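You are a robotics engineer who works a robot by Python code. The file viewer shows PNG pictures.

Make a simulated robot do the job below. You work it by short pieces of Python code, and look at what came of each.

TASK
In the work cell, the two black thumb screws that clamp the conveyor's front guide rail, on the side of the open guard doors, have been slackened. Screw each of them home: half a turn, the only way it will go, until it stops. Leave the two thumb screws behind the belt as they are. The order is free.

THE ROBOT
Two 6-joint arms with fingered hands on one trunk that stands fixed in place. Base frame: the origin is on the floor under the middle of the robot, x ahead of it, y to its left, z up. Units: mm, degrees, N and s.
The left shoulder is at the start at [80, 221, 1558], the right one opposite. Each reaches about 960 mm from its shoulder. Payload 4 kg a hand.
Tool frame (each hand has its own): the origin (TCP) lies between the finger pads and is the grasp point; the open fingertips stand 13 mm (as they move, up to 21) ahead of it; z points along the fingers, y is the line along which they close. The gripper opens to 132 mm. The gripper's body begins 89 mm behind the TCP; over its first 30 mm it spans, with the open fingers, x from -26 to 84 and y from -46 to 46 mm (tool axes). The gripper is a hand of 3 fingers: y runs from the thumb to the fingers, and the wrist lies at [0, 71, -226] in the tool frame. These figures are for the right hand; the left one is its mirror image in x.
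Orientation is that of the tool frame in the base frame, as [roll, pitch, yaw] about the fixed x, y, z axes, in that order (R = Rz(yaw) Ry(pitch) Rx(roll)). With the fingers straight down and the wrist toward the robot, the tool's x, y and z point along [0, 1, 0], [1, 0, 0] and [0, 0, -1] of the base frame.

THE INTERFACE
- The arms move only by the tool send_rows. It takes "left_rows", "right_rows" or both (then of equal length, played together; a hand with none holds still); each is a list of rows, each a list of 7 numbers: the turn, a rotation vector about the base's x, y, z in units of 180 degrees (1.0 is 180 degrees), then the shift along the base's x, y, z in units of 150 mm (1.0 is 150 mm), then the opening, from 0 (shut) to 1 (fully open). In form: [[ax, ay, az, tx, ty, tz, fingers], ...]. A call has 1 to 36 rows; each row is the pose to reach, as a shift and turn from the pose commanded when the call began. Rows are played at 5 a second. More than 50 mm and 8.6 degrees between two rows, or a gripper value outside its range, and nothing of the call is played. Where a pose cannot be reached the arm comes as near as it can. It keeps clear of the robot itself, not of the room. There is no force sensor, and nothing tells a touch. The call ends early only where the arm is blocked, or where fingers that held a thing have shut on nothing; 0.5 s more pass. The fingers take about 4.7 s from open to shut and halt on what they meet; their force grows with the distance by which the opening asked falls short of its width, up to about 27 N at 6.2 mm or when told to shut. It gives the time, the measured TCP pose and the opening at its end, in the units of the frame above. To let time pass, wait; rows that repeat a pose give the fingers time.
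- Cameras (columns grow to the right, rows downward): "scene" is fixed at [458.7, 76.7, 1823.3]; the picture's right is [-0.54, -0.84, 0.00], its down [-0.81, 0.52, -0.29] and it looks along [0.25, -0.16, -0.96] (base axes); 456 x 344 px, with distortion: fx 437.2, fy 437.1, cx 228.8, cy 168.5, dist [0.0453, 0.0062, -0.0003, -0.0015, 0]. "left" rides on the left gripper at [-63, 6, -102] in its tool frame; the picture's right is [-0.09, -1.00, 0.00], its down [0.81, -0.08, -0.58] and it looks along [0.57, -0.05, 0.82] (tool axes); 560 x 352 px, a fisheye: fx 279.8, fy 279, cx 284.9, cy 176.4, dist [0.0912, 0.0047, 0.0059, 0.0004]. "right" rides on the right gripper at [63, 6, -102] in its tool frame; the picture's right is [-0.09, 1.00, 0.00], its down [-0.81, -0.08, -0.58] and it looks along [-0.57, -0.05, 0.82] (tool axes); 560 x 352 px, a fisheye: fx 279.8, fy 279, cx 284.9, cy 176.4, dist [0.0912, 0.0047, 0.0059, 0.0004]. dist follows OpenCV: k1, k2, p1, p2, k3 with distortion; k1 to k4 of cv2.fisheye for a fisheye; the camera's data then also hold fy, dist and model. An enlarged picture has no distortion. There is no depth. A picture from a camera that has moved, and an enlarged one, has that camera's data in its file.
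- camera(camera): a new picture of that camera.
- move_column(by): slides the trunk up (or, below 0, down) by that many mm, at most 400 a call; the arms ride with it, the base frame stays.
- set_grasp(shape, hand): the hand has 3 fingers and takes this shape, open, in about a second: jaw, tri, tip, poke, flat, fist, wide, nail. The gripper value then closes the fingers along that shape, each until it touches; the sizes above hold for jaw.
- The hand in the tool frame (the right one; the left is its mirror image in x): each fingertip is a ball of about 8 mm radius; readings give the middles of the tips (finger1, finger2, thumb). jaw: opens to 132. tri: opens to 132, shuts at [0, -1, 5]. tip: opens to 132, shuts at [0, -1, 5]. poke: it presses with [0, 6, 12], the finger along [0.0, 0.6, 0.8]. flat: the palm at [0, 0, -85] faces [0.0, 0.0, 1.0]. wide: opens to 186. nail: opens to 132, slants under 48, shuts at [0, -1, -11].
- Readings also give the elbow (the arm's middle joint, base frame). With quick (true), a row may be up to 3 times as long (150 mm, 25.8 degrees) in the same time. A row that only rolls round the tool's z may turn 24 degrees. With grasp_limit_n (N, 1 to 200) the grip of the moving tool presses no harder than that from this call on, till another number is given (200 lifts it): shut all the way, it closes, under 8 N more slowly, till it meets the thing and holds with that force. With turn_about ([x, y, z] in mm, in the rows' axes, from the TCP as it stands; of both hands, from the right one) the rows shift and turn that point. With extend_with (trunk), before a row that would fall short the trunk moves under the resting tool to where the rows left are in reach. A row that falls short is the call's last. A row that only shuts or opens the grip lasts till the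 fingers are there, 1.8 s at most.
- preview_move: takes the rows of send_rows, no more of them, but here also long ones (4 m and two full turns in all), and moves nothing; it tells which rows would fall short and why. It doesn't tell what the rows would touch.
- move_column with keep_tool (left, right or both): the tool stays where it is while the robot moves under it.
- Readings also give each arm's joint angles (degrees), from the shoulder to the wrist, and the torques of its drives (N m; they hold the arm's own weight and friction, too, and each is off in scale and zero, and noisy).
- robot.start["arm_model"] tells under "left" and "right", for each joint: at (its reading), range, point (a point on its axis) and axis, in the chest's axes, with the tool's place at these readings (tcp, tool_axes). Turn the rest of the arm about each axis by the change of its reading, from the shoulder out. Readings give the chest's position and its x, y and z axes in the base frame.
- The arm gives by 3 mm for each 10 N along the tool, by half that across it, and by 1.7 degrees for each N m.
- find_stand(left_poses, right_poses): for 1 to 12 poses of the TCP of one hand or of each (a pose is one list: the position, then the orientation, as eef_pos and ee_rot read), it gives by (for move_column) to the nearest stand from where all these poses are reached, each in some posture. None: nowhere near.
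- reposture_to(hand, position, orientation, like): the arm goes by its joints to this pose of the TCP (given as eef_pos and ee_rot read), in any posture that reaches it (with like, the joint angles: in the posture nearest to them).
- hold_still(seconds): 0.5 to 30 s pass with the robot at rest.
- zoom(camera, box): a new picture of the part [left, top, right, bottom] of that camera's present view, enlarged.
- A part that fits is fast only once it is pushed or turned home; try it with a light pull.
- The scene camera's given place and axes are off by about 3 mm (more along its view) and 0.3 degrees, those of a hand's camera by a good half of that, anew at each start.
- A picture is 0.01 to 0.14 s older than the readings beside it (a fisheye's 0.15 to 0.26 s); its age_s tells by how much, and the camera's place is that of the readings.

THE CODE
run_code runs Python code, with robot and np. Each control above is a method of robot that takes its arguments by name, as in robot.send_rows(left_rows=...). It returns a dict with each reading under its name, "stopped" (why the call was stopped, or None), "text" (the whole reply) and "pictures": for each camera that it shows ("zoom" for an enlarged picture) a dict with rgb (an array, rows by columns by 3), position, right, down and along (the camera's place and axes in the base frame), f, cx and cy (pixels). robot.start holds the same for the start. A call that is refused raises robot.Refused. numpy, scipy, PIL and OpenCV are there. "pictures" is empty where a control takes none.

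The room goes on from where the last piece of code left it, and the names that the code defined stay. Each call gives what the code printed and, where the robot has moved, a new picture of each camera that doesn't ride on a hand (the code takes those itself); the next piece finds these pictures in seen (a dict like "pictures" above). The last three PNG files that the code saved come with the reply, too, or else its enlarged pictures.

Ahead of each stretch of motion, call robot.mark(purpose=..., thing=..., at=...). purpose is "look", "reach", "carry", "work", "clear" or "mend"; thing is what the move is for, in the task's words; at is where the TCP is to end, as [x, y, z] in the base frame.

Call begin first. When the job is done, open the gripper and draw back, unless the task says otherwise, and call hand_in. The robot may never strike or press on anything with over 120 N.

Request:
begin()

```text
The code runs in /workdir/runs/start0.
time: 0.0
left_eef_pos: [599.3, 221.0, 942.4]
left_ee_rot: [-179.9, 0.0, 90.1]
left_grip_width: 131.7
left_shape: jaw
left_fingertips: [[-12.6, 74.5, 5.5], [13.1, 74.2, 5.4], [0.3, -74.8, 4.2]]
left_joint angles: [0.0, 38.7, 0.0, 37.3, 0.0, -115.9, 0.0]
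left_joint torques: [-0.49, 19.21, -0.7, 6.31, -0.15, -0.16, -0.01]
left_elbow: [343.2, 220.3, 1289.3]
right_eef_pos: [599.9, -220.8, 942.9]
right_ee_rot: [-179.9, 0.0, 90.0]
right_grip_width: 132.0
right_shape: jaw
right_fingertips: [[11.7, 74.2, 5.1], [-12.9, 73.9, 5.0], [0.1, -74.5, 3.7]]
right_joint angles: [0.0, 38.8, 0.0, 37.3, 0.0, -115.9, 0.0]
right_joint torques: [-0.51, 23.03, 0.02, 6.64, 0.06, -0.63, -0.05]
right_elbow: [344.0, -221.3, 1290.9]
trunk travel left (down, up): [-811.0, 29.0]
chest position: [6.1, -0.6, 1558.3]
chest axes: [[1.0, 0.0, -0.0036], [0.0, 1.0, 0.0], [0.0036, 0.0, 1.0]]
at 0 s; pictures: scene
```

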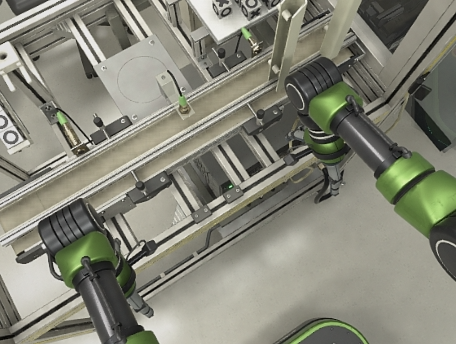

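```python
import json
from PIL import Image
print(robot.start.keys())
print(json.dumps(robot.start['arm_model'],default=str))
def sv(p,name,s=1):
    im=Image.fromarray(p['rgb']); 
    if s!=1: im=im.resize((int(im.width*s),int(im.height*s)),Image.LANCZOS)
    im.save(name)
z=robot.zoom(camera='scene',box=[0,0,456,344])
print(z['text']); print({k:v for k,v in z['pictures']['zoom'].items() if k!='rgb'}, z['pictures']['zoom']['rgb'].shape)
sv(z['pictures']['zoom'],'a.png')
l=robot.camera(camera='left');r=robot.camera(camera='right')
sv(l['pictures']['left'],'l.png',2);sv(r['pictures']['right'],'r.png',2)
print({k:v for k,v in l['pictures']['left'].items() if k!='rgb'})
print({k:v for k,v in r['pictures']['right'].items() if k!='rgb'})
```

```text
dict_keys(['stopped', 'text', 'time', 'left_eef_pos', 'left_ee_rot', 'left_grip_width', 'left_shape', 'left_fingertips', 'left_joint angles', 'left_joint torques', 'left_elbow', 'right_eef_pos', 'right_ee_rot', 'right_grip_width', 'right_shape', 'right_fingertips', 'right_joint angles', 'right_joint torques', 'right_elbow', 'trunk travel left (down, up)', 'chest position', 'chest axes', 'pictures', 'arm_model'])
{"left": {"at": [0.0, 38.75, 0.0, 37.25, -0.01, -115.86, -0.01], "range": [[-107.0, 107.0], [-66.0, 124.0], [0.0, 0.0], [2.0, 147.0], [-164.0, 164.0], [-115.0, 115.0], [-172.0, 172.0]], "point": [[74.0, 220.8, 104.0], [74.4, 220.8, 0.4], [145.1, 220.8, -87.1], [339.7, 220.8, -267.3], [436.9, 220.8, -330.3], [662.8, 220.8, -385.7], [618.1, 220.8, -439.6]], "axis": [[-0.0036, 0.0, 1.0], [-0.0001, -1.0, 0.0], [0.0, 0.0, 0.0], [-0.0001, -1.0, 0.0], [-0.9712, 0.0, 0.2384], [-0.0001, -1.0, -0.0002], [0.6382, -0.0002, 0.7699]], "slides": [false, false, false, false, false, false, false], "tcp": [593.4, 220.8, -611.8], "tool_axes":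 [[0.0002, 1.0, 0.0001], [1.0, -0.0002, 0.006], [0.006, 0.0001, -1.0]]}, "right": {"at": [0.0, 38.76, 0.0, 37.32, 0.0, -115.95, 0.0], "range": [[-107.0, 107.0], [-66.0, 124.0], [0.0, 0.0], [2.0, 147.0], [-164.0, 164.0], [-115.0, 115.0], [-172.0, 172.0]], "point": [[74.0, -220.8, 104.0], [74.4, -220.8, 0.4], [145.2, -220.8, -87.1], [339.7, -220.9, -267.3], [437.0, -220.9, -330.1], [663.0, -220.9, -385.3], [618.3, -220.9, -439.1]], "axis": [[0.0036, 0.0, -1.0], [-0.0001, -1.0, 0.0], [0.0, 0.0, 0.0], [-0.0001, -1.0, 0.0], [0.9715, -0.0001, -0.2371], [-0.0001, -1.0, -0.0001], [-0.6383, 0.0001, -0.7698]], "slides": [false, false, false, false, false, false, false], "tcp": [593.6, -220.9, -611.3], "tool_axes": [[0.0001, 1.0, 0.0001], [1.0, -0.0001, 0.0059], [0.0059, 0.0001, -1.0]]}}
1.01 times; it has an f, cx and cy of its own
{'position': array([ 458.7,   76.7, 1823.3]), 'right': array([-0.5388, -0.8424,  0.    ]), 'down': array([-0.8057,  0.5153, -0.292 ]), 'along': array([ 0.246 , -0.1573, -0.9564]), 'f': 442.7, 'cx': 228.2, 'cy': 169.8, 'age_s': 0.031} (347, 456, 3)
{'position': array([ 603.7,  157.8, 1045. ]), 'right': array([-0.9956, -0.0933,  0.002 ]), 'down': array([-0.0752,  0.8151,  0.5745]), 'along': array([-0.0552,  0.5718, -0.8186]), 'f': 279.8, 'cx': 284.9, 'cy': 176.4, 'fy': 279.0, 'dist': array([0.0912, 0.0047, 0.0059, 0.0004]), 'model': 'fisheye', 'age_s': 0.205}
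{'position': array([ 606.3, -158.8, 1044.1]), 'right': array([ 0.9957, -0.0927, -0.0012]), 'down': array([-0.075 , -0.8141,  0.5759]), 'along': array([-0.0543, -0.5733, -0.8175]), 'f': 279.8, 'cx': 284.9, 'cy': 176.4, 'fy': 279.0, 'dist': array([0.0912, 0.0047, 0.0059, 0.0004]), 'model': 'fisheye', 'age_s': 0.198}
at 0 s; pictures: a.png, l.png, r.png
```

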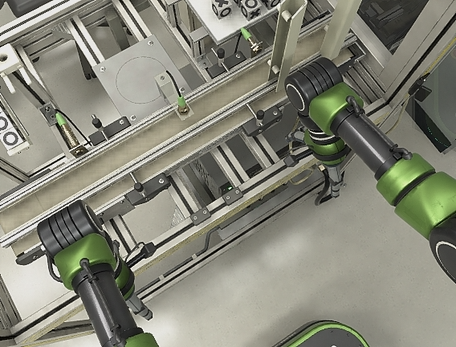

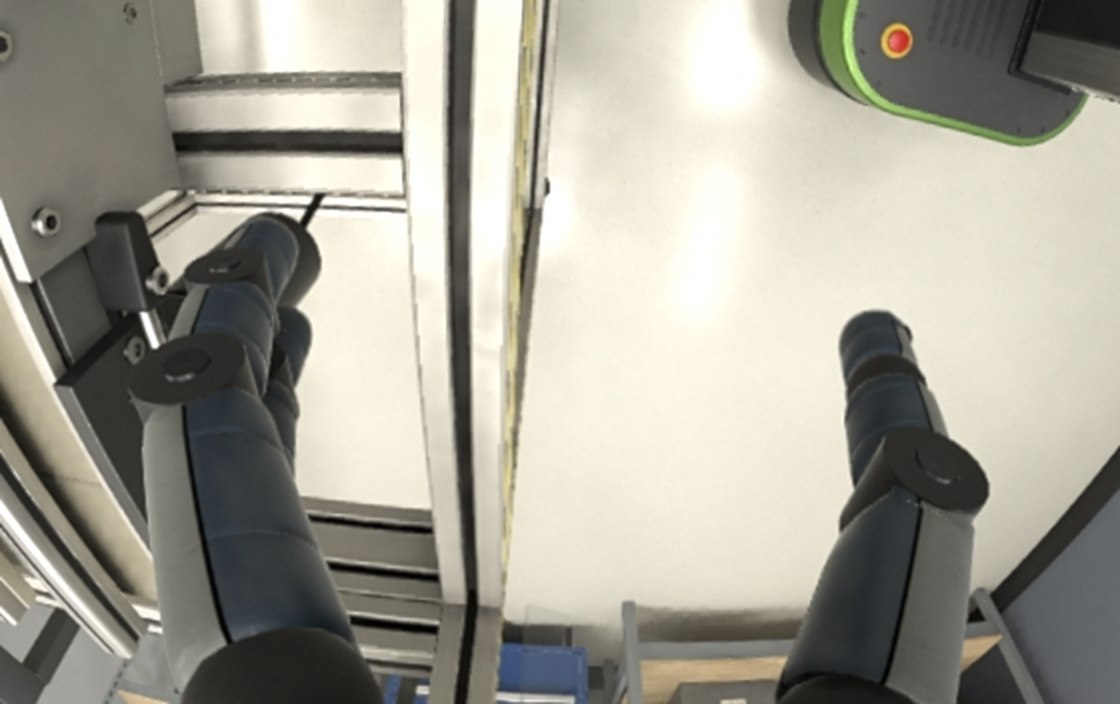

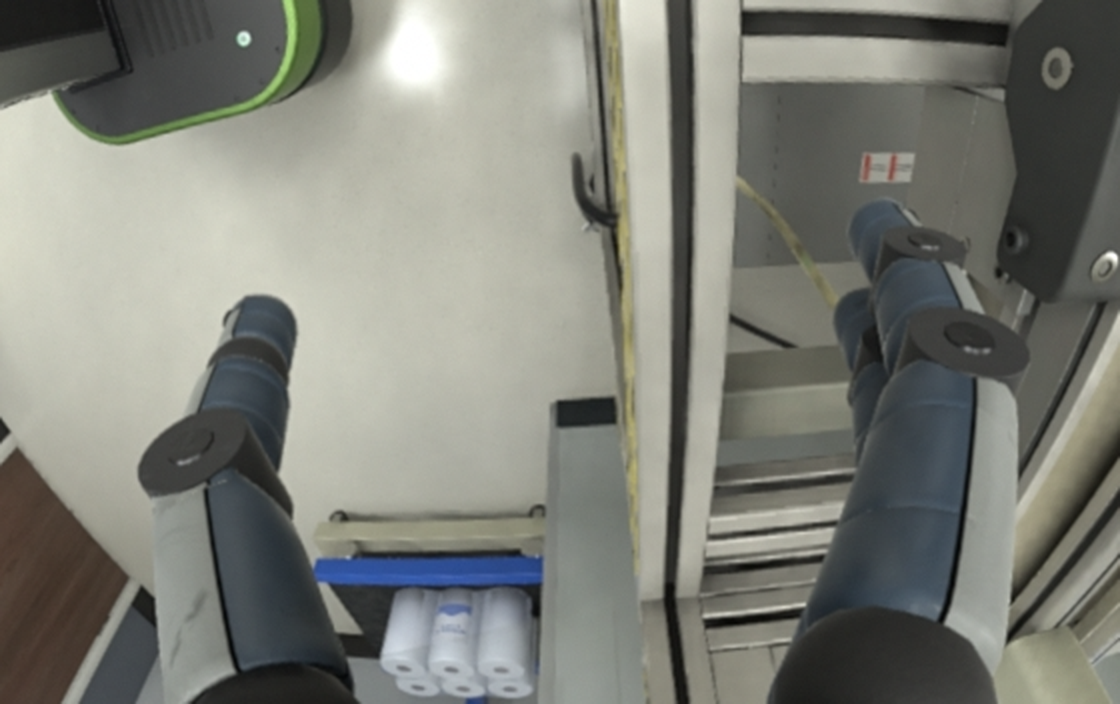

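```python
Z={}
for n,b in dict(A=[100,155,176,212],B=[225,90,301,147],C=[60,20,340,230]).items():
    z=robot.zoom(camera='scene',box=b); Z[n]=z['pictures']['zoom']; sv(Z[n],n+'.png',2.5)
    print({k:v for k,v in Z[n].items() if k!='rgb'}, Z[n]['rgb'].shape)
```

```text
{'position': array([ 458.7,   76.7, 1823.3]), 'right': array([-0.5388, -0.8424,  0.    ]), 'down': array([-0.8057,  0.5153, -0.292 ]), 'along': array([ 0.246 , -0.1573, -0.9564]), 'f': 2643.0, 'cx': 774.5, 'cy': 82.8, 'age_s': 0.031} (347, 456, 3)
{'position': array([ 458.7,   76.7, 1823.3]), 'right': array([-0.5388, -0.8424,  0.    ]), 'down': array([-0.8057,  0.5153, -0.292 ]), 'along': array([ 0.246 , -0.1573, -0.9564]), 'f': 2623.2, 'cx': 22.8, 'cy': 472.9, 'age_s': 0.031} (347, 456, 3)
{'position': array([ 458.7,   76.7, 1823.3]), 'right': array([-0.5388, -0.8424,  0.    ]), 'down': array([-0.8057,  0.5153, -0.292 ]), 'along': array([ 0.246 , -0.1573, -0.9564]), 'f': 716.7, 'cx': 274.1, 'cy': 244.0, 'age_s': 0.031} (347, 456, 3)
at 0 s; pictures: A.png, B.png, C.png
```

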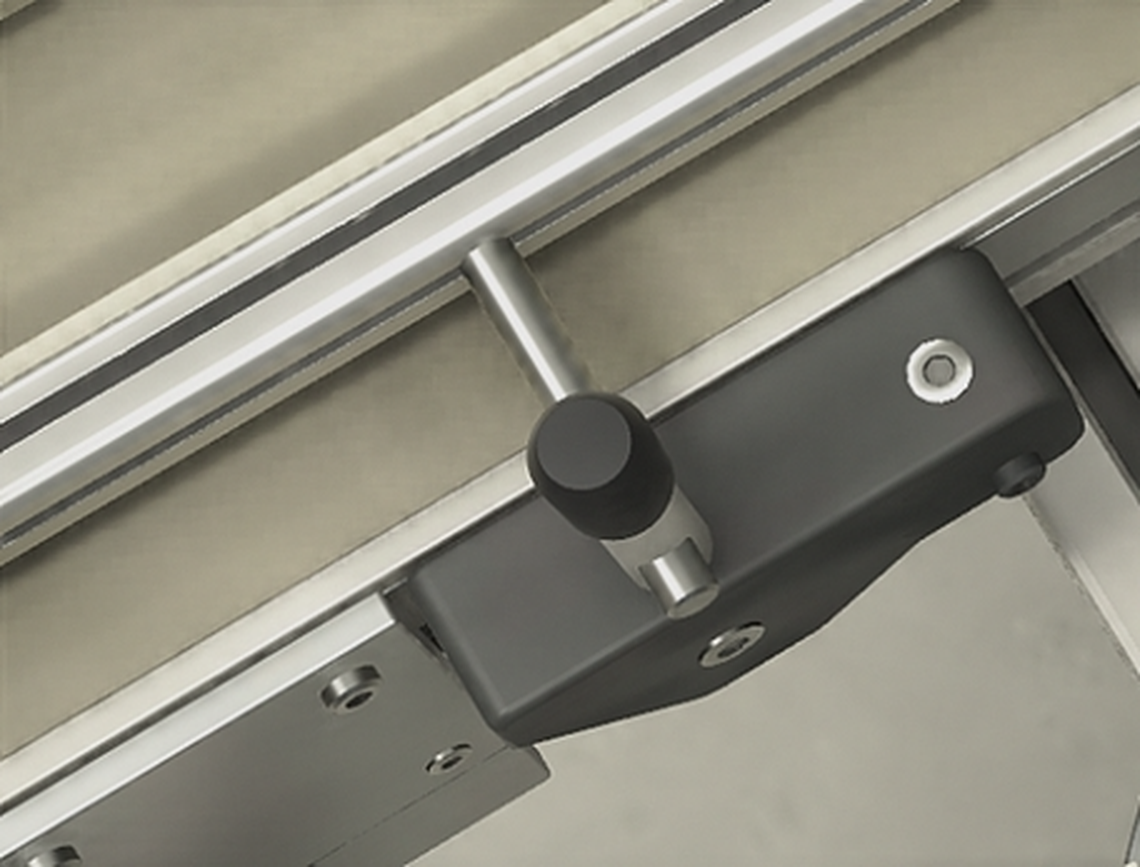

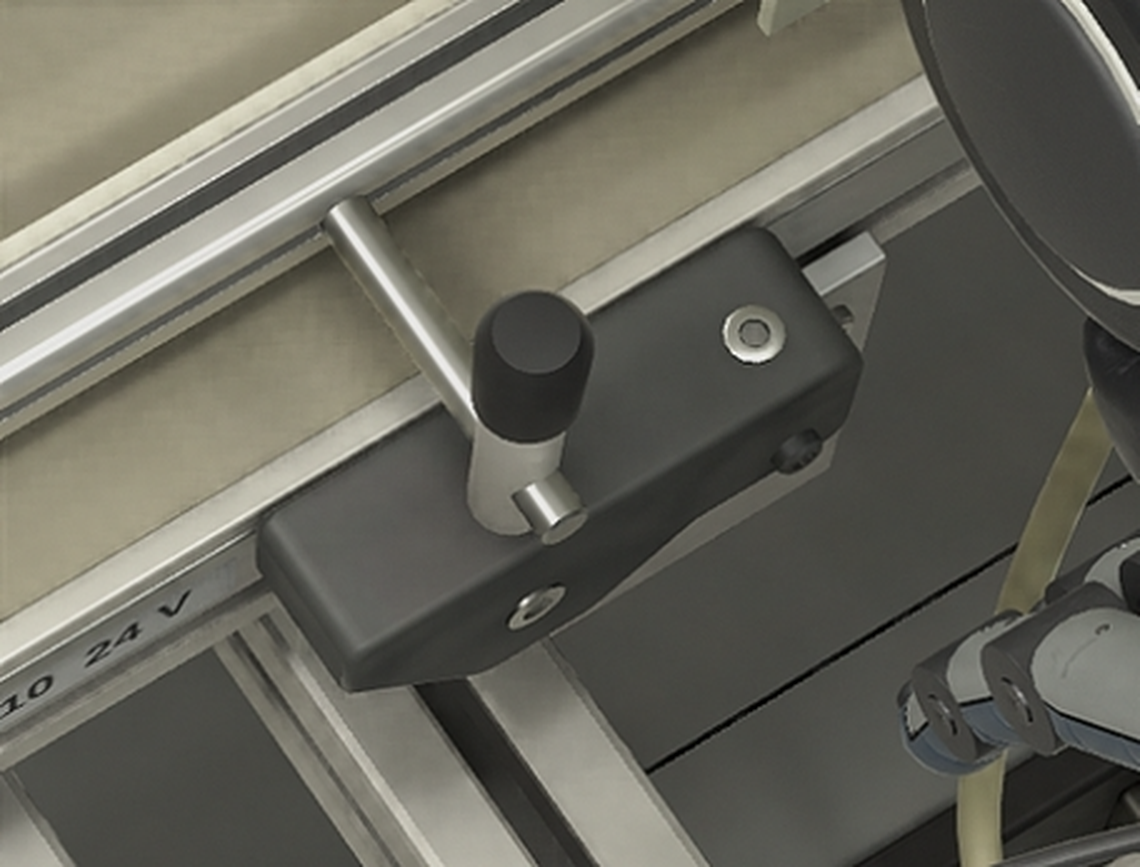

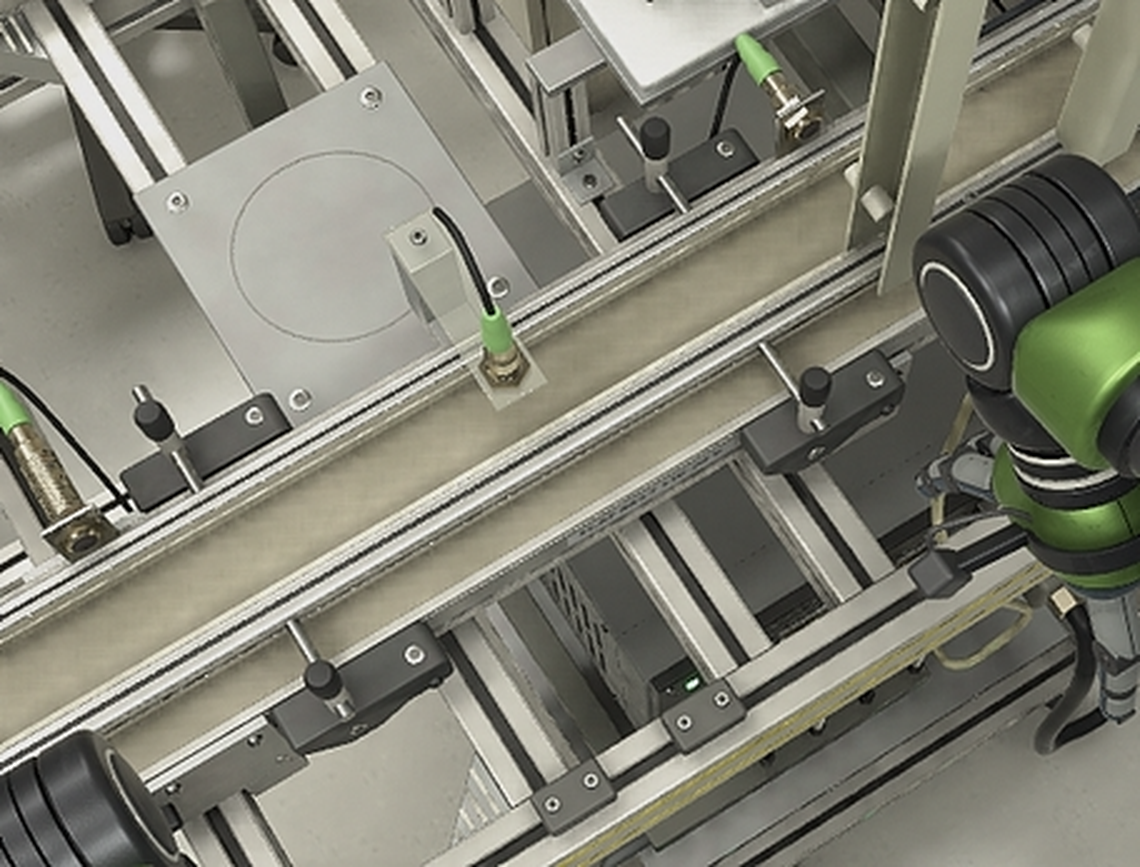

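```python
import cv2
def ray(p,u,v):
    if p.get('model')=='fisheye':
        K=np.array([[p['f'],0,p['cx']],[0,p['fy'],p['cy']],[0,0,1]])
        x,y=cv2.fisheye.undistortPoints(np.array([[[u,v]]],float),K,np.array(p['dist'],float))[0,0]
    elif 'dist' in p:
        K=np.array([[p['f'],0,p['cx']],[0,p['fy'],p['cy']],[0,0,1]])
        x,y=cv2.undistortPoints(np.array([[[u,v]]],float),K,np.array(p['dist'],float))[0,0]
    else: x,y=(u-p['cx'])/p['f'],(v-p['cy'])/p['f']
    d=x*np.array(p['right'])+y*np.array(p['down'])+np.array(p['along'])
    return np.array(p['position'],float),d/np.linalg.norm(d)
def proj(p,P):
    q=np.array(P,float)-p['position']; c=np.array([q@p['right'],q@p['down'],q@p['along']])
    if p.get('model')=='fisheye':
        r=np.hypot(c[0],c[1]);th=np.arctan2(r,c[2]);k=p['dist'];td=th*(1+k[0]*th**2+k[1]*th**4+k[2]*th**6+k[3]*th**8)
        return np.array([p['cx']+p['f']*td*c[0]/r,p['cy']+p['fy']*td*c[1]/r])
    if 'dist' in p:
        K=np.array([[p['f'],0,p['cx']],[0,p['fy'],p['cy']],[0,0,1]])
        return cv2.projectPoints(c[None],np.zeros(3),np.zeros(3),K,np.array(p['dist'],float))[0][0,0]
    return np.array([p['cx']+p['f']*c[0]/c[2],p['cy']+p['f']*c[1]/c[2]])
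def tri(rs):
    A=np.zeros((3,3));b=np.zeros(3)
    for o,d in rs:
        M=np.eye(3)-np.outer(d,d);A+=M;b+=M@o
    P=np.linalg.solve(A,b)
    return P,[round(float(np.linalg.norm(np.cross(P-o,d))),2) for o,d in rs]
def atz(r,z):
    o,d=r;return o+d*(z-o[2])/d[2]
def px(u,v,s): return ((u+.5)/s-.5,(v+.5)/s-.5)
R0=r['pictures']['right'];L0=l['pictures']['left']
for a,b in [((1104,268),(753,333)),((1057,67),(535,607)),((1014,240),(799,453))]:
    print(tri([ray(R0,*px(*a,2)),ray(Z['B'],*px(*b,2.5))]))
for a,b in [((130,12),(448,760)),((0,45),(353,693)),((46,222),(50,865))]:
    print(tri([ray(L0,*px(*a,2)),ray(Z['A'],*px(*b,2.5))]))
for z in (940,960,980,1000,1020):
    print(z,atz(ray(Z['A'],*px(583,443,2.5)),z),atz(ray(Z['B'],*px(535,332,2.5)),z))
for n,b in dict(D=[230,0,456,170],E=[0,130,230,344]).items():
    z=robot.zoom(camera='scene',box=b); Z[n]=z['pictures']['zoom']; sv(Z[n],n+'.png',2.5)
```

```text
(array([ 741.90347303, -222.23235296,  937.76470926]), [3.11, 3.11])
(array([ 726.9643734 , -175.63461968,  918.96685833]), [4.03, 4.03])
(array([ 729.64573075, -225.16429172,  913.784823  ]), [3.1, 3.1])
(array([755.36404219, 155.46770067, 855.97700781]), [4.23, 4.23])
(array([751.96101652, 157.8359927 , 917.09634159]), [4.68, 4.68])
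(array([748.63686952, 205.31466275, 923.51098747]), [6.11, 6.11])
940 [758.12090999 107.46208172 940.        ] [ 758.10688654 -197.8297404   940.        ]
960 [751.34131279 106.76555547 960.        ] [ 751.32760688 -191.61373812  960.        ]
980 [744.5617156  106.06902922 980.        ] [ 744.54832721 -185.39773585  980.        ]
1000 [ 737.78211841  105.37250297 1000.        ] [ 737.76904754 -179.18173358 1000.        ]
1020 [ 731.00252122  104.67597673 1020.        ] [ 730.98976787 -172.9657313  1020.        ]
at 0 s; pictures: D.png, E.png
```

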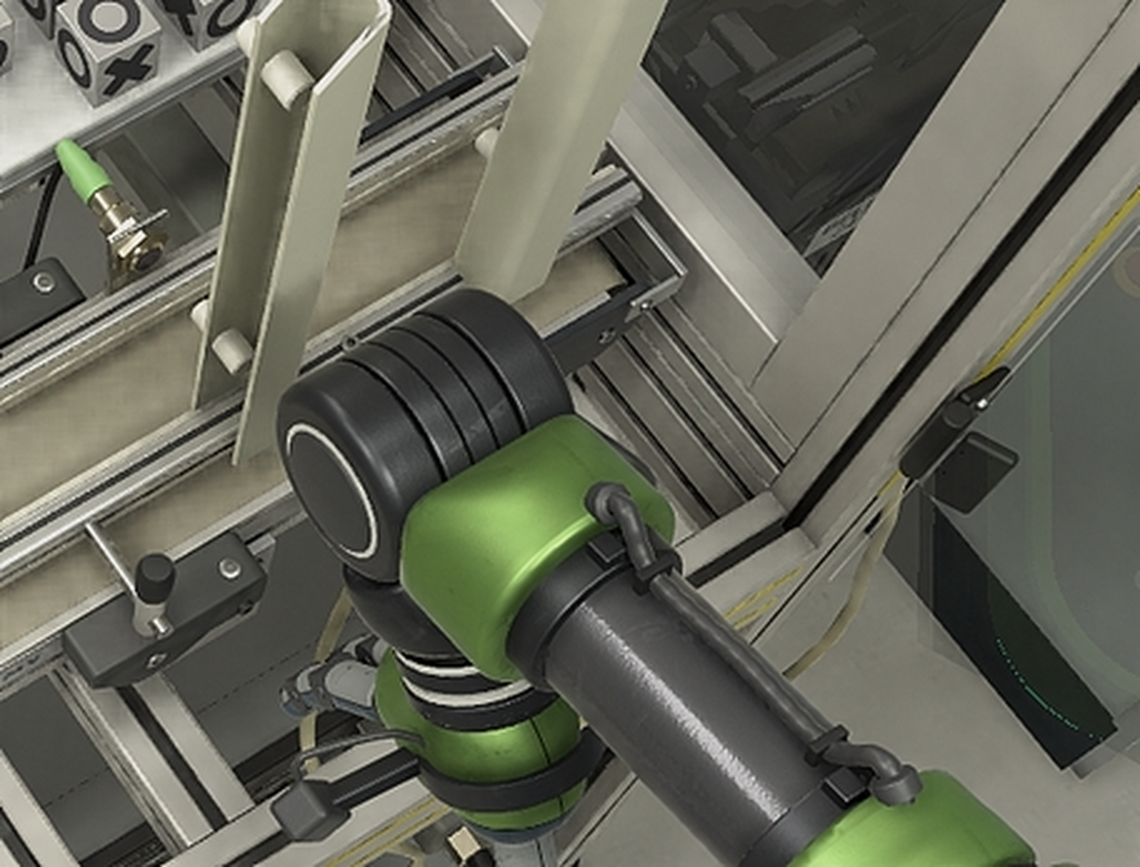

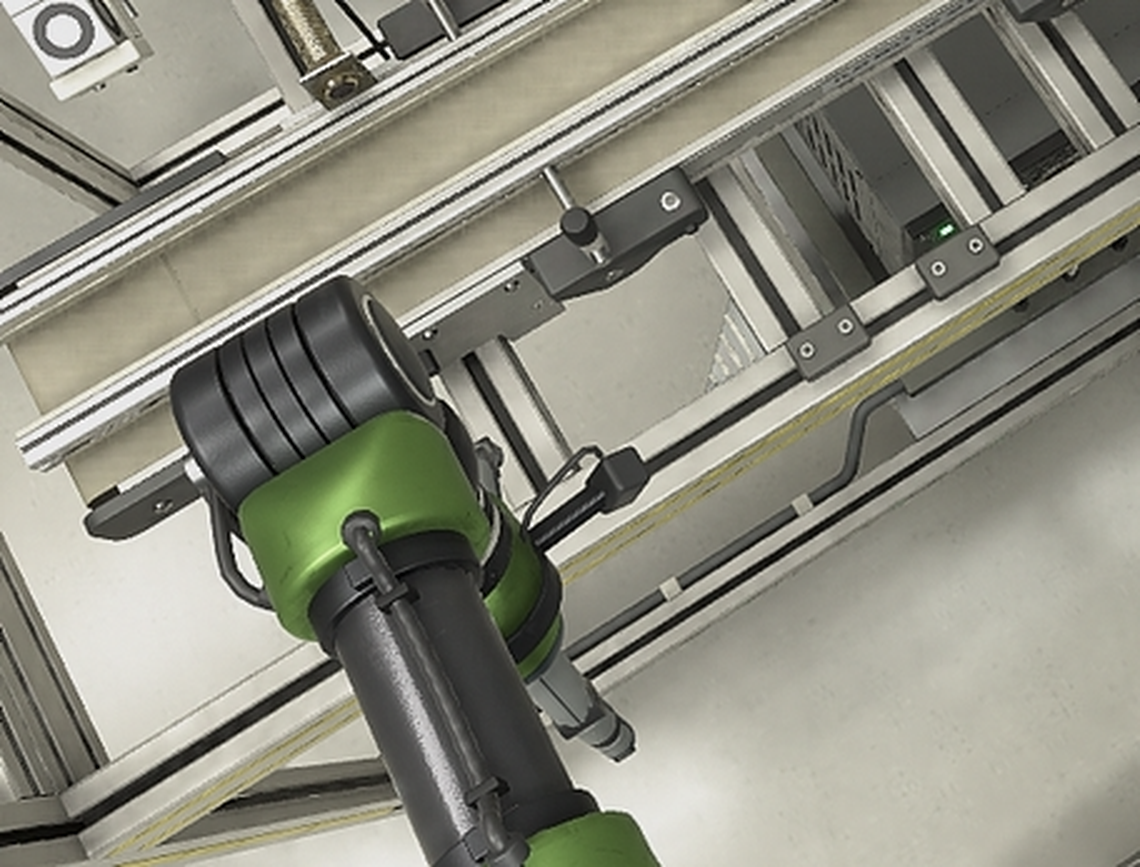

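```python
np.set_printoptions(precision=1,suppress=True)
def atx(r,x):
    o,d=r;return o+d*(x-o[0])/d[0]
print('post base B',atz(ray(Z['B'],*px(509,495,2.5)),938))
print('post base A',atz(ray(Z['A'],*px(667,552,2.5)),938))
for x in (740,742,744):
    print(x,'top',atx(ray(Z['B'],*px(535,332,2.5)),x),atx(ray(Z['A'],*px(583,443,2.5)),x))
def aty(r,y):
    o,d=r;return o+d*(y-o[1])/d[1]
print('rod',aty(ray(Z['B'],*px(345,212,2.5)),-183),aty(ray(Z['B'],*px(563,526,2.5)),-183))
for x in (780,790,800):
    print(x,[atx(ray(Z['D'],*px(*q,2.5)),x) for q in [(235,463),(315,90),(383,20),(455,262),(545,285)]])
for n,b in dict(F=[255,0,345,68],G=[245,45,335,113]).items():
    z=robot.zoom(camera='scene',box=b); Z[n]=z['pictures']['zoom']; sv(Z[n],n+'.png',2.5)
z=robot.zoom(camera='right',box=[400,150,560,352]); Z['R1']=z['pictures']['zoom']; sv(Z['R1'],'R1.png',2);print(z['text'])
```

```text
post base B [ 739.3 -180.9  938. ]
post base A [739.  105.4 938. ]
740 top [ 740.  -181.2  993.4] [740.  105.6 993.5]
742 top [ 742.  -183.1  987.5] [742.  105.8 987.6]
744 top [ 744.  -184.9  981.6] [744.  106.  981.7]
rod [ 786.8 -183.   946.6] [ 729.2 -183.   944. ]
780 [array([ 780. , -253.6,  942.5]), array([ 780. , -252. , 1206.1]), array([ 780. , -275.2, 1224.7]), array([ 780. , -354.4, 1015.8]), array([ 780. , -423.9,  936.8])]
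790 [array([ 790. , -263.9,  915.1]), array([ 790. , -262.2, 1186.9]), array([ 790. , -286.1, 1206. ]), array([ 790. , -367.8,  990.7]), array([ 790. , -439.4,  909.2])]
800 [array([ 800. , -274.2,  887.7]), array([ 800. , -272.4, 1167.7]), array([ 800. , -297.1, 1187.4]), array([ 800. , -381.2,  965.6]), array([ 800. , -455. ,  881.6])]
1.89 times; it has an f, cx and cy of its own
at 0 s; pictures: F.png, G.png, R1.png
```

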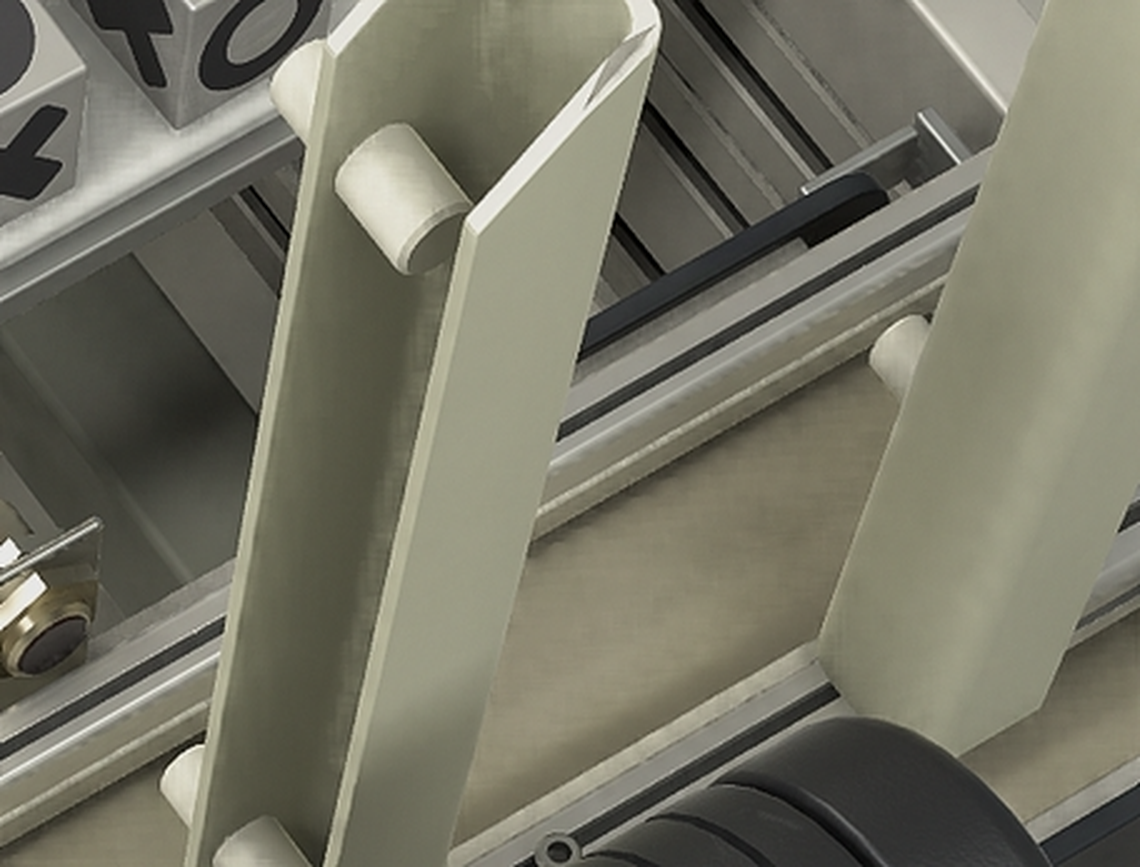

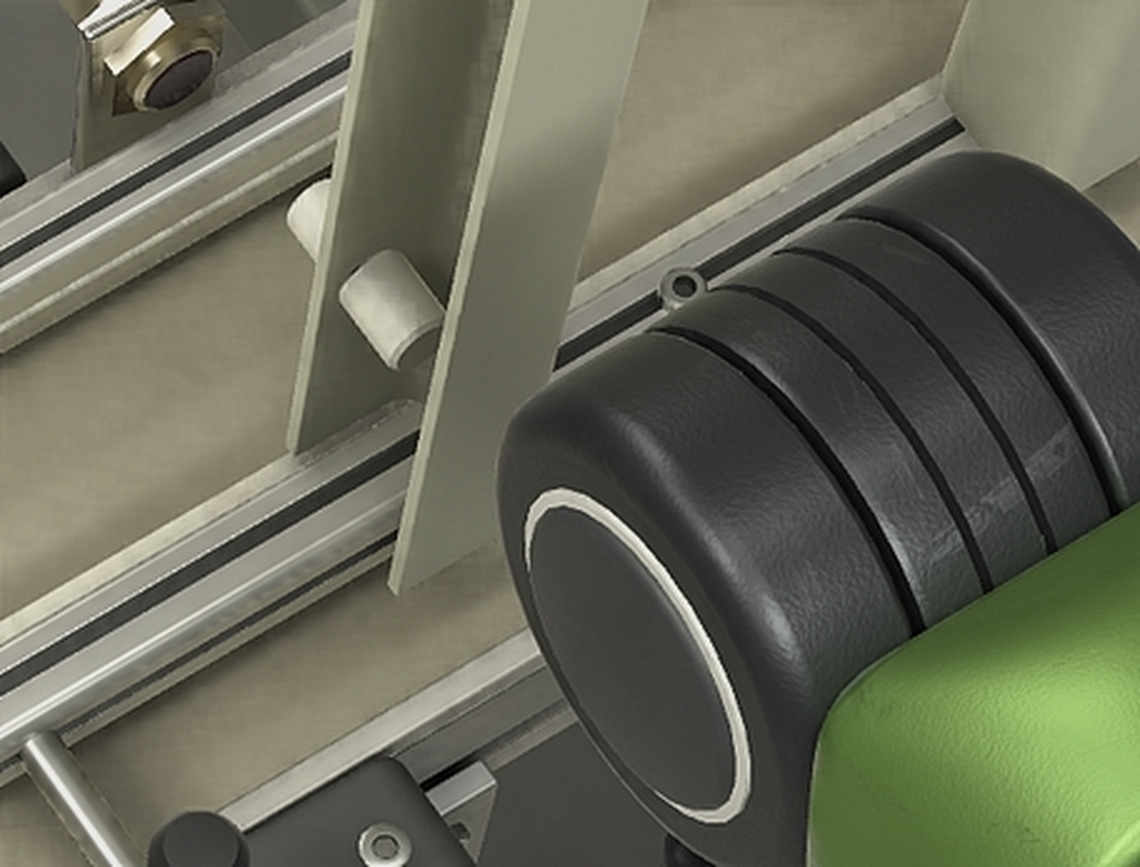

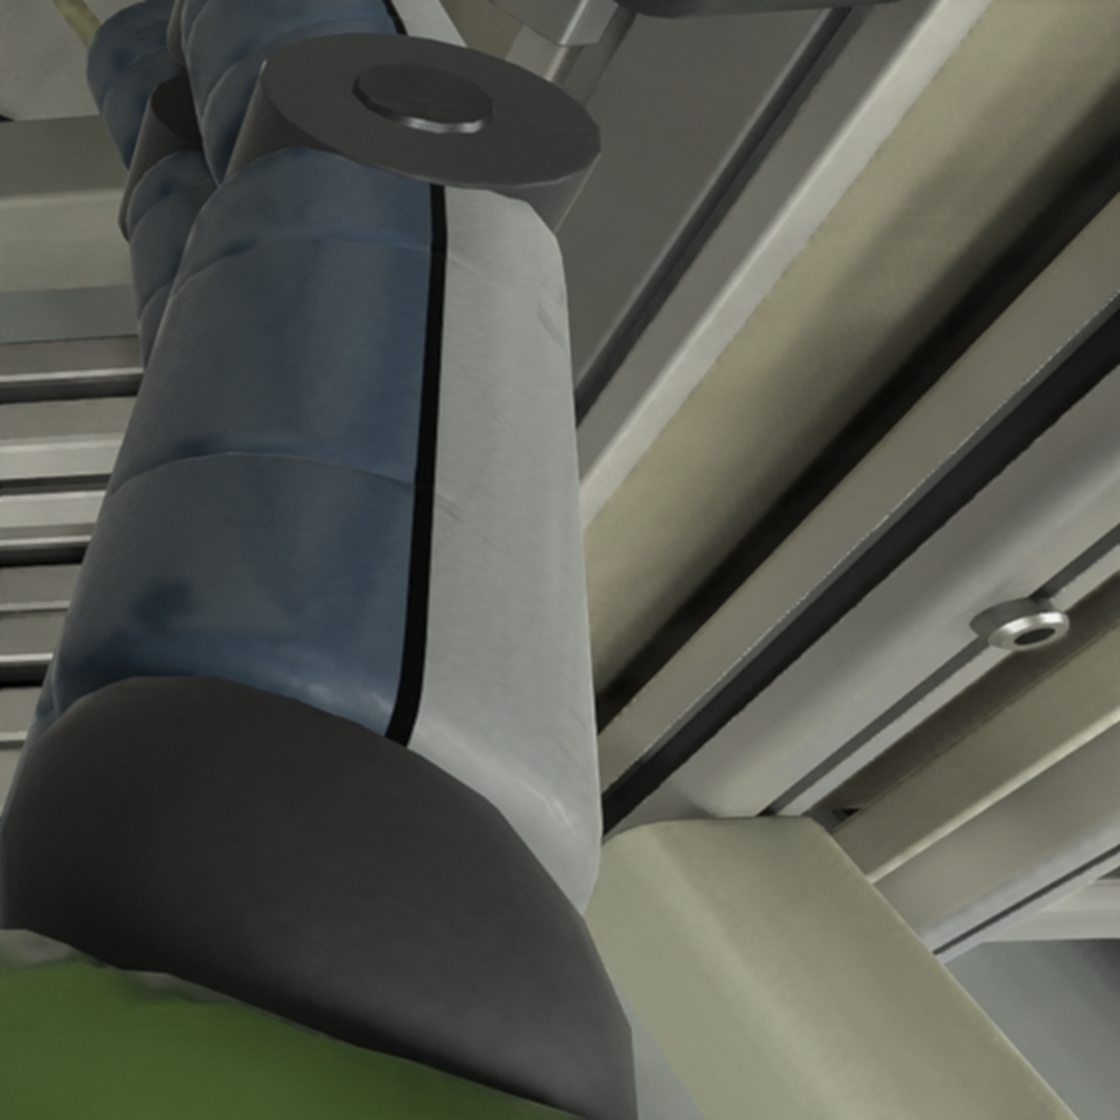

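```python
from scipy.spatial.transform import Rotation as Ro
from scipy.optimize import least_squares
AM=robot.start['arm_model']
CH=np.array(robot.start['chest position']);CA=np.array(robot.start['chest axes']).T
def fk(h,q,dz=0,pts=False):
    m=AM[h];R=np.eye(3);t=np.zeros(3);P=[]
    for i in range(7):
        a=np.array(m['axis'][i]);p=np.array(m['point'][i]);P.append(CA@(R@p+t)+CH+[0,0,dz])
        if np.linalg.norm(a)<.5: continue
        Ri=Ro.from_rotvec(a/np.linalg.norm(a)*np.radians(q[i]-m['at'][i])).as_matrix()
        t=t+R@(p-Ri@p);R=R@Ri
    T=CA@(R@np.array(m['tcp'])+t)+CH+[0,0,dz];RR=CA@R@np.array(m['tool_axes']).T
    return (T,RR,P) if pts else (T,RR)
idx=[0,1,3,4,5,6]
def ik(h,T,R,q0,dz=0):
    rg=np.array(AM[h]['range'])[idx]
    def f(x):
        q=np.zeros(7);q[idx]=x;t,r_=fk(h,q,dz)
        return np.r_[t-T,300*Ro.from_matrix(r_@R.T).as_rotvec()]
    s=least_squares(f,np.clip(np.array(q0)[idx],rg[:,0]+.01,rg[:,1]-.01),bounds=(rg[:,0],rg[:,1]))
    q=np.zeros(7);q[idx]=s.x;return q,np.linalg.norm(s.fun)
R00=np.array([[0,1,0],[1,0,0],[0,0,-1.]]).T
def ori(phi,tilt=0):
    # tilt>0 brings the wrist toward the vertical through the TCP
    return Ro.from_euler('z',phi,degrees=True).as_matrix()@Ro.from_euler('y',-tilt,degrees=True).as_matrix()@R00
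print(fk('left',AM['left']['at']), ori(0,17)@[0,71,-226])
KA=np.array([739,105,988.]);KB=np.array([739,-181,988.])
for h,K,tilt,dz,ph in [('left',KA,12,-200,range(-100,170,20)),('left',KA,15,-170,range(-100,170,20)),('right',KB,0,-200,range(50,180,10))]:
    q=AM[h]['at'];print(h,tilt,dz)
    for p in ph:
        q,e=ik(h,K,ori(p,tilt),q,dz);print(p,q,round(e,1),fk(h,q,dz,True)[2][5])
```

```text
(array([597.3, 220.2, 944.4]), array([[ 0.,  1.,  0.],
       [ 1., -0.,  0.],
       [ 0.,  0., -1.]])) [  1.8   0.  236.9]
left 12 -200
-100 [ -11.8   54.8    0.    49.9  -28.9 -103.8  -95.4] 0.0 [ 735.2   83.1 1223.5]
-80 [ -11.7   56.8    0.    46.   -27.9 -111.4  -76.7] 0.0 [ 742.9   83.1 1223.5]
-60 [ -11.3   61.9    0.    35.2  -23.  -115.   -55.5] 8.9 [ 759.9   84.6 1220.1]
-40 [ -10.8   69.3    0.    20.1  -14.6 -115.   -32.5] 14.5 [ 773.7   87.6 1219.7]
-20 [ -10.2   78.     0.     2.    -4.8 -109.   -10.2] 11.5 [ 774.2   94.8 1221.1]
0 [  -9.6   78.     0.     2.     4.7 -109.    10. ] 11.5 [ 775.6  102.6 1221.1]
20 [  -9.    78.     0.     2.    13.7 -106.1   29.9] 13.5 [ 776.7  110.  1220.8]
40 [  -8.5   77.9    0.     2.    20.9 -100.7   48.8] 17.3 [ 777.6  116.2 1220.2]
60 [ -8.1  77.9   0.    2.   25.9 -93.4  67. ] 22.4 [ 778.   120.5 1219.4]
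80 [ -8.   77.8   0.    2.   28.1 -85.   84.7] 28.3 [ 778.1  122.2 1218.7]
100 [ -8.1  77.8   0.    2.   27.5 -76.2 102.9] 34.3 [ 777.9  121.2 1218.1]
120 [ -8.4  77.7   0.    2.   23.6 -68.  122.3] 39.6 [ 777.2  117.3 1217.7]
140 [ -8.9  77.7   0.    2.   16.2 -61.4 143.8] 43.7 [ 776.2  111.  1217.4]
160 [ -9.6  77.7   0.    2.    5.8 -57.6 167.6] 45.8 [ 774.9  103.1 1217.4]
left 15 -170
-100 [ -10.8   53.9    0.    46.7  -25.4 -100.   -93.9] 0.0 [ 737.3   95.2 1224.3]
-80 [ -10.7   54.9    0.    44.9  -24.5 -107.5  -75.2] 0.0 [ 740.8   95.2 1224.3]
-60 [ -10.6   55.7    0.    43.3  -20.6 -114.4  -55.5] 0.0 [ 744.    96.4 1224.3]
-40 [ -10.3   61.1    0.    31.7  -13.4 -115.   -33.3] 11.6 [ 759.6   96.9 1219.9]
-20 [ -10.1   64.8    0.    24.3   -4.6 -115.   -11. ] 15.4 [ 766.6   98.6 1219.5]
0 [  -9.8   64.8    0.    24.2    4.6 -115.    10.9] 15.4 [ 767.1  101.7 1219.5]
20 [  -9.6   61.2    0.    31.6   13.3 -115.    33.1] 11.7 [ 761.3  105.7 1219.9]
40 [  -9.3   55.7    0.    43.3   20.6 -114.4   55.3] 0.0 [ 746.6  111.4 1224.3]
60 [  -9.1   54.9    0.    44.9   24.5 -107.6   75. ] 0.0 [ 744.   113.6 1224.3]
80 [  -9.1   53.9    0.    46.7   25.4 -100.    93.7] 0.0 [ 740.7  114.8 1224.3]
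100 [ -9.1  53.    0.   48.5  23.6 -92.6 112.1] 0.0 [ 737.3  114.8 1224.3]
120 [ -9.3  52.3   0.   49.9  19.1 -86.  130.7] 0.0 [ 734.   113.6 1224.3]
140 [ -9.5  51.7   0.   51.   12.5 -81.  149.9] 0.0 [ 731.4  111.4 1224.3]
160 [ -9.8  51.5   0.   51.5   4.4 -78.4 169.8] 0.0 [ 729.7  108.4 1224.3]
right 0 -200
50 [  -7.7   72.7    0.    12.1  -28.2 -113.5  -47.1] 3.0 [ 780.7 -127.3 1214.4]
60 [  -8.3   77.4    0.     2.   -31.4 -104.7  -52.8] 1.7 [ 776.5 -119.5 1213.2]
70 [  -8.9   77.2    0.     2.   -34.8 -100.4  -61. ] 9.6 [ 775.1 -112.7 1211.3]
80 [ -9.3  77.1   0.    2.  -37.5 -95.7 -69. ] 18.3 [ 773.8 -107.5 1209.5]
90 [ -9.6  76.9   0.    2.  -39.4 -90.6 -76.8] 27.5 [ 772.9 -104.1 1207.8]
100 [ -9.8  76.8   0.    2.  -40.4 -85.3 -84.7] 37.0 [ 772.4 -102.6 1206.5]
110 [ -9.7  76.8   0.    2.  -40.5 -79.8 -92.7] 46.6 [ 772.3 -103.3 1205.5]
120 [  -9.5   76.7    0.     2.   -39.6  -74.2 -101.2] 56.0 [ 772.7 -106.3 1204.9]
130 [  -9.    76.7    0.     2.   -37.5  -68.6 -110.4] 64.9 [ 773.5 -111.7 1204.8]
140 [  -8.4   76.7    0.     2.   -34.   -63.2 -120.5] 73.0 [ 774.8 -119.5 1205.1]
150 [  -7.5   76.8    0.     2.   -28.9  -58.2 -131.8] 79.9 [ 776.3 -129.9 1205.7]
160 [  -6.5   76.8    0.     2.   -22.   -54.  -144.7] 85.4 [ 778.  -142.5 1206.4]
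170 [  -5.3   76.9    0.     2.   -13.4  -50.9 -159. ] 89.1 [ 779.7 -157.1 1207. ]
at 0 s; pictures: none, as the robot has not moved
```

```python
def ik2(h,T,phi,tilt,dz):
    s=1 if h=='left' else -1
    return ik(h,T,ori(phi,tilt),[0,45,0,55,s*25*np.sin(np.radians(phi)),-85,s*phi],dz)
for h,K,tilt,dz,ph in [('left',KA,17,-110,range(-30,170,20)),('left',KA,15,-110,range(-30,170,20)),('left',KA,0,-130,range(60,175,10)),('right',KB,0,-130,range(70,181,10))]:
    print(h,tilt,dz)
    for p in ph:
        q,e=ik2(h,K,p,tilt,dz);print(p,q,round(e,1),fk(h,q,dz,True)[2][5])
```

```text
left 17 -110
-30 [ -10.    54.7    0.    35.2   -8.3 -111.4  -21.6] 0.0 [ 740.5  104.2 1224.5]
-10 [  -9.9   54.8    0.    35.1   -0.  -112.9   -0.1] 0.0 [ 740.7  104.7 1224.5]
10 [  -9.9   54.7    0.    35.2    8.2 -111.5   21.4] 0.0 [ 740.7  105.3 1224.5]
30 [  -9.8   54.6    0.    35.4   15.2 -107.5   42.2] 0.0 [ 740.4  105.9 1224.5]
50 [  -9.8   54.5    0.    35.7   20.2 -101.5   61.9] 0.0 [ 740.1  106.3 1224.5]
70 [ -9.8  54.3   0.   36.1  22.7 -94.3  80.7] 0.0 [ 739.6  106.6 1224.5]
90 [ -9.8  54.    0.   36.5  22.7 -86.7  99.2] 0.0 [ 739.   106.7 1224.5]
110 [ -9.8  53.8   0.   36.9  20.2 -79.5 118.1] 0.0 [ 738.4  106.6 1224.5]
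130 [ -9.8  53.7   0.   37.2  15.2 -73.5 137.7] 0.0 [ 737.9  106.3 1224.5]
150 [ -9.9  53.6   0.   37.4   8.3 -69.5 158.5] 0.0 [ 737.6  105.8 1224.5]
left 15 -110
-30 [ -10.2   58.2    0.    28.2   -8.8 -109.9  -21.1] 0.0 [ 747.6  100.1 1224.3]
-10 [  -9.9   58.6    0.    27.5   -0.  -111.1   -0.1] 0.0 [ 748.8  103.3 1224.3]
10 [  -9.6   58.2    0.    28.2    8.7 -109.9   20.9] 0.0 [ 748.8  106.8 1224.3]
30 [  -9.4   57.4    0.    29.9   16.2 -106.5   41.4] 0.0 [ 747.6  110.  1224.3]
50 [  -9.2   56.2    0.    32.3   21.7 -101.1   61. ] 0.0 [ 745.4  112.6 1224.3]
70 [ -9.1  54.8   0.   34.9  24.6 -94.4  80. ] 0.0 [ 742.4  114.3 1224.3]
90 [ -9.1  53.6   0.   37.4  24.7 -87.1  98.7] 0.0 [ 739.   114.9 1224.3]
110 [ -9.2  52.5   0.   39.6  22.  -80.  117.6] 0.0 [ 735.6  114.3 1224.3]
130 [ -9.4  51.6   0.   41.2  16.6 -74.  137.4] 0.0 [ 732.6  112.6 1224.3]
150 [ -9.6  51.1   0.   42.3   9.  -69.9 158.3] 0.0 [ 730.4  110.  1224.3]
left 0 -130
60 [ -4.5  67.    0.   12.1  35.7 -96.7  63.1] 5.8 [ 767.2  166.7 1215.4]
70 [ -4.1  61.3   0.   23.7  38.5 -96.2  74.5] 0.0 [ 763.2  171.5 1213.7]
80 [ -3.9  55.2   0.   35.7  39.9 -94.7  85.9] 0.0 [ 751.3  174.7 1213.7]
90 [ -3.9  51.2   0.   43.6  39.9 -91.2  96. ] 0.0 [ 739.   175.8 1213.7]
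100 [ -4.   47.9   0.   49.8  38.6 -87.  105.7] 0.0 [ 726.7  174.7 1213.7]
110 [ -4.4  45.2   0.   54.9  36.2 -82.7 115.3] 0.0 [ 714.8  171.5 1213.7]
120 [ -4.9  42.9   0.   59.1  32.5 -78.4 125.1] 0.0 [ 703.6  166.3 1213.7]
130 [ -5.7  41.    0.   62.6  27.8 -74.5 135.2] 0.0 [ 693.5  159.2 1213.7]
140 [ -6.6  39.5   0.   65.2  22.  -71.1 145.7] 0.0 [ 684.8  150.5 1213.7]
150 [ -7.6  38.4   0.   67.1  15.3 -68.5 156.8] 0.0 [ 677.7  140.4 1213.7]
160 [ -8.7  37.8   0.   68.3   7.8 -66.8 168.2] 0.0 [ 672.5  129.2 1213.7]
170 [ -7.8  37.7   0.   68.1   5.8 -65.8 172. ] 32.0 [ 673.6  138.6 1211.1]
right 0 -130
70 [ -8.9  66.9   0.   12.1 -34.7 -99.  -60.5] 2.0 [ 760.7 -115.  1214.2]
80 [  -9.3   58.5    0.    29.4  -38.1 -100.6  -73.6] 0.0 [ 751.3 -111.4 1213.6]
90 [ -9.6  53.6   0.   38.9 -39.8 -98.1 -84.2] 0.0 [ 739.  -110.3 1213.6]
100 [ -9.7  49.9   0.   46.  -40.1 -94.3 -94.1] 0.0 [ 726.8 -111.4 1213.6]
110 [  -9.6   46.8    0.    51.9  -39.2  -90.  -103.5] 0.0 [ 714.9 -114.6 1213.6]
120 [  -9.3   44.1    0.    56.8  -37.1  -85.6 -112.9] 0.0 [ 703.7 -119.8 1213.6]
130 [  -8.8   41.9    0.    61.   -33.8  -81.1 -122.5] 0.0 [ 693.6 -126.8 1213.7]
140 [  -8.1   39.9    0.    64.5  -29.4  -77.  -132.3] 0.0 [ 684.9 -135.6 1213.7]
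150 [  -7.2   38.4    0.    67.3  -24.   -73.4 -142.6] 0.0 [ 677.8 -145.7 1213.7]
160 [  -6.2   37.2    0.    69.3  -17.5  -70.4 -153.3] 0.0 [ 672.6 -156.8 1213.7]
170 [  -5.1   36.4    0.    70.7  -10.4  -68.4 -164.5] 0.0 [ 669.4 -168.7 1213.7]
180 [  -5.    36.1    0.    71.    -5.6  -67.3 -172. ] 16.2 [ 668.1 -170.2 1212.4]
at 0 s; pictures: none, as the robot has not moved
```

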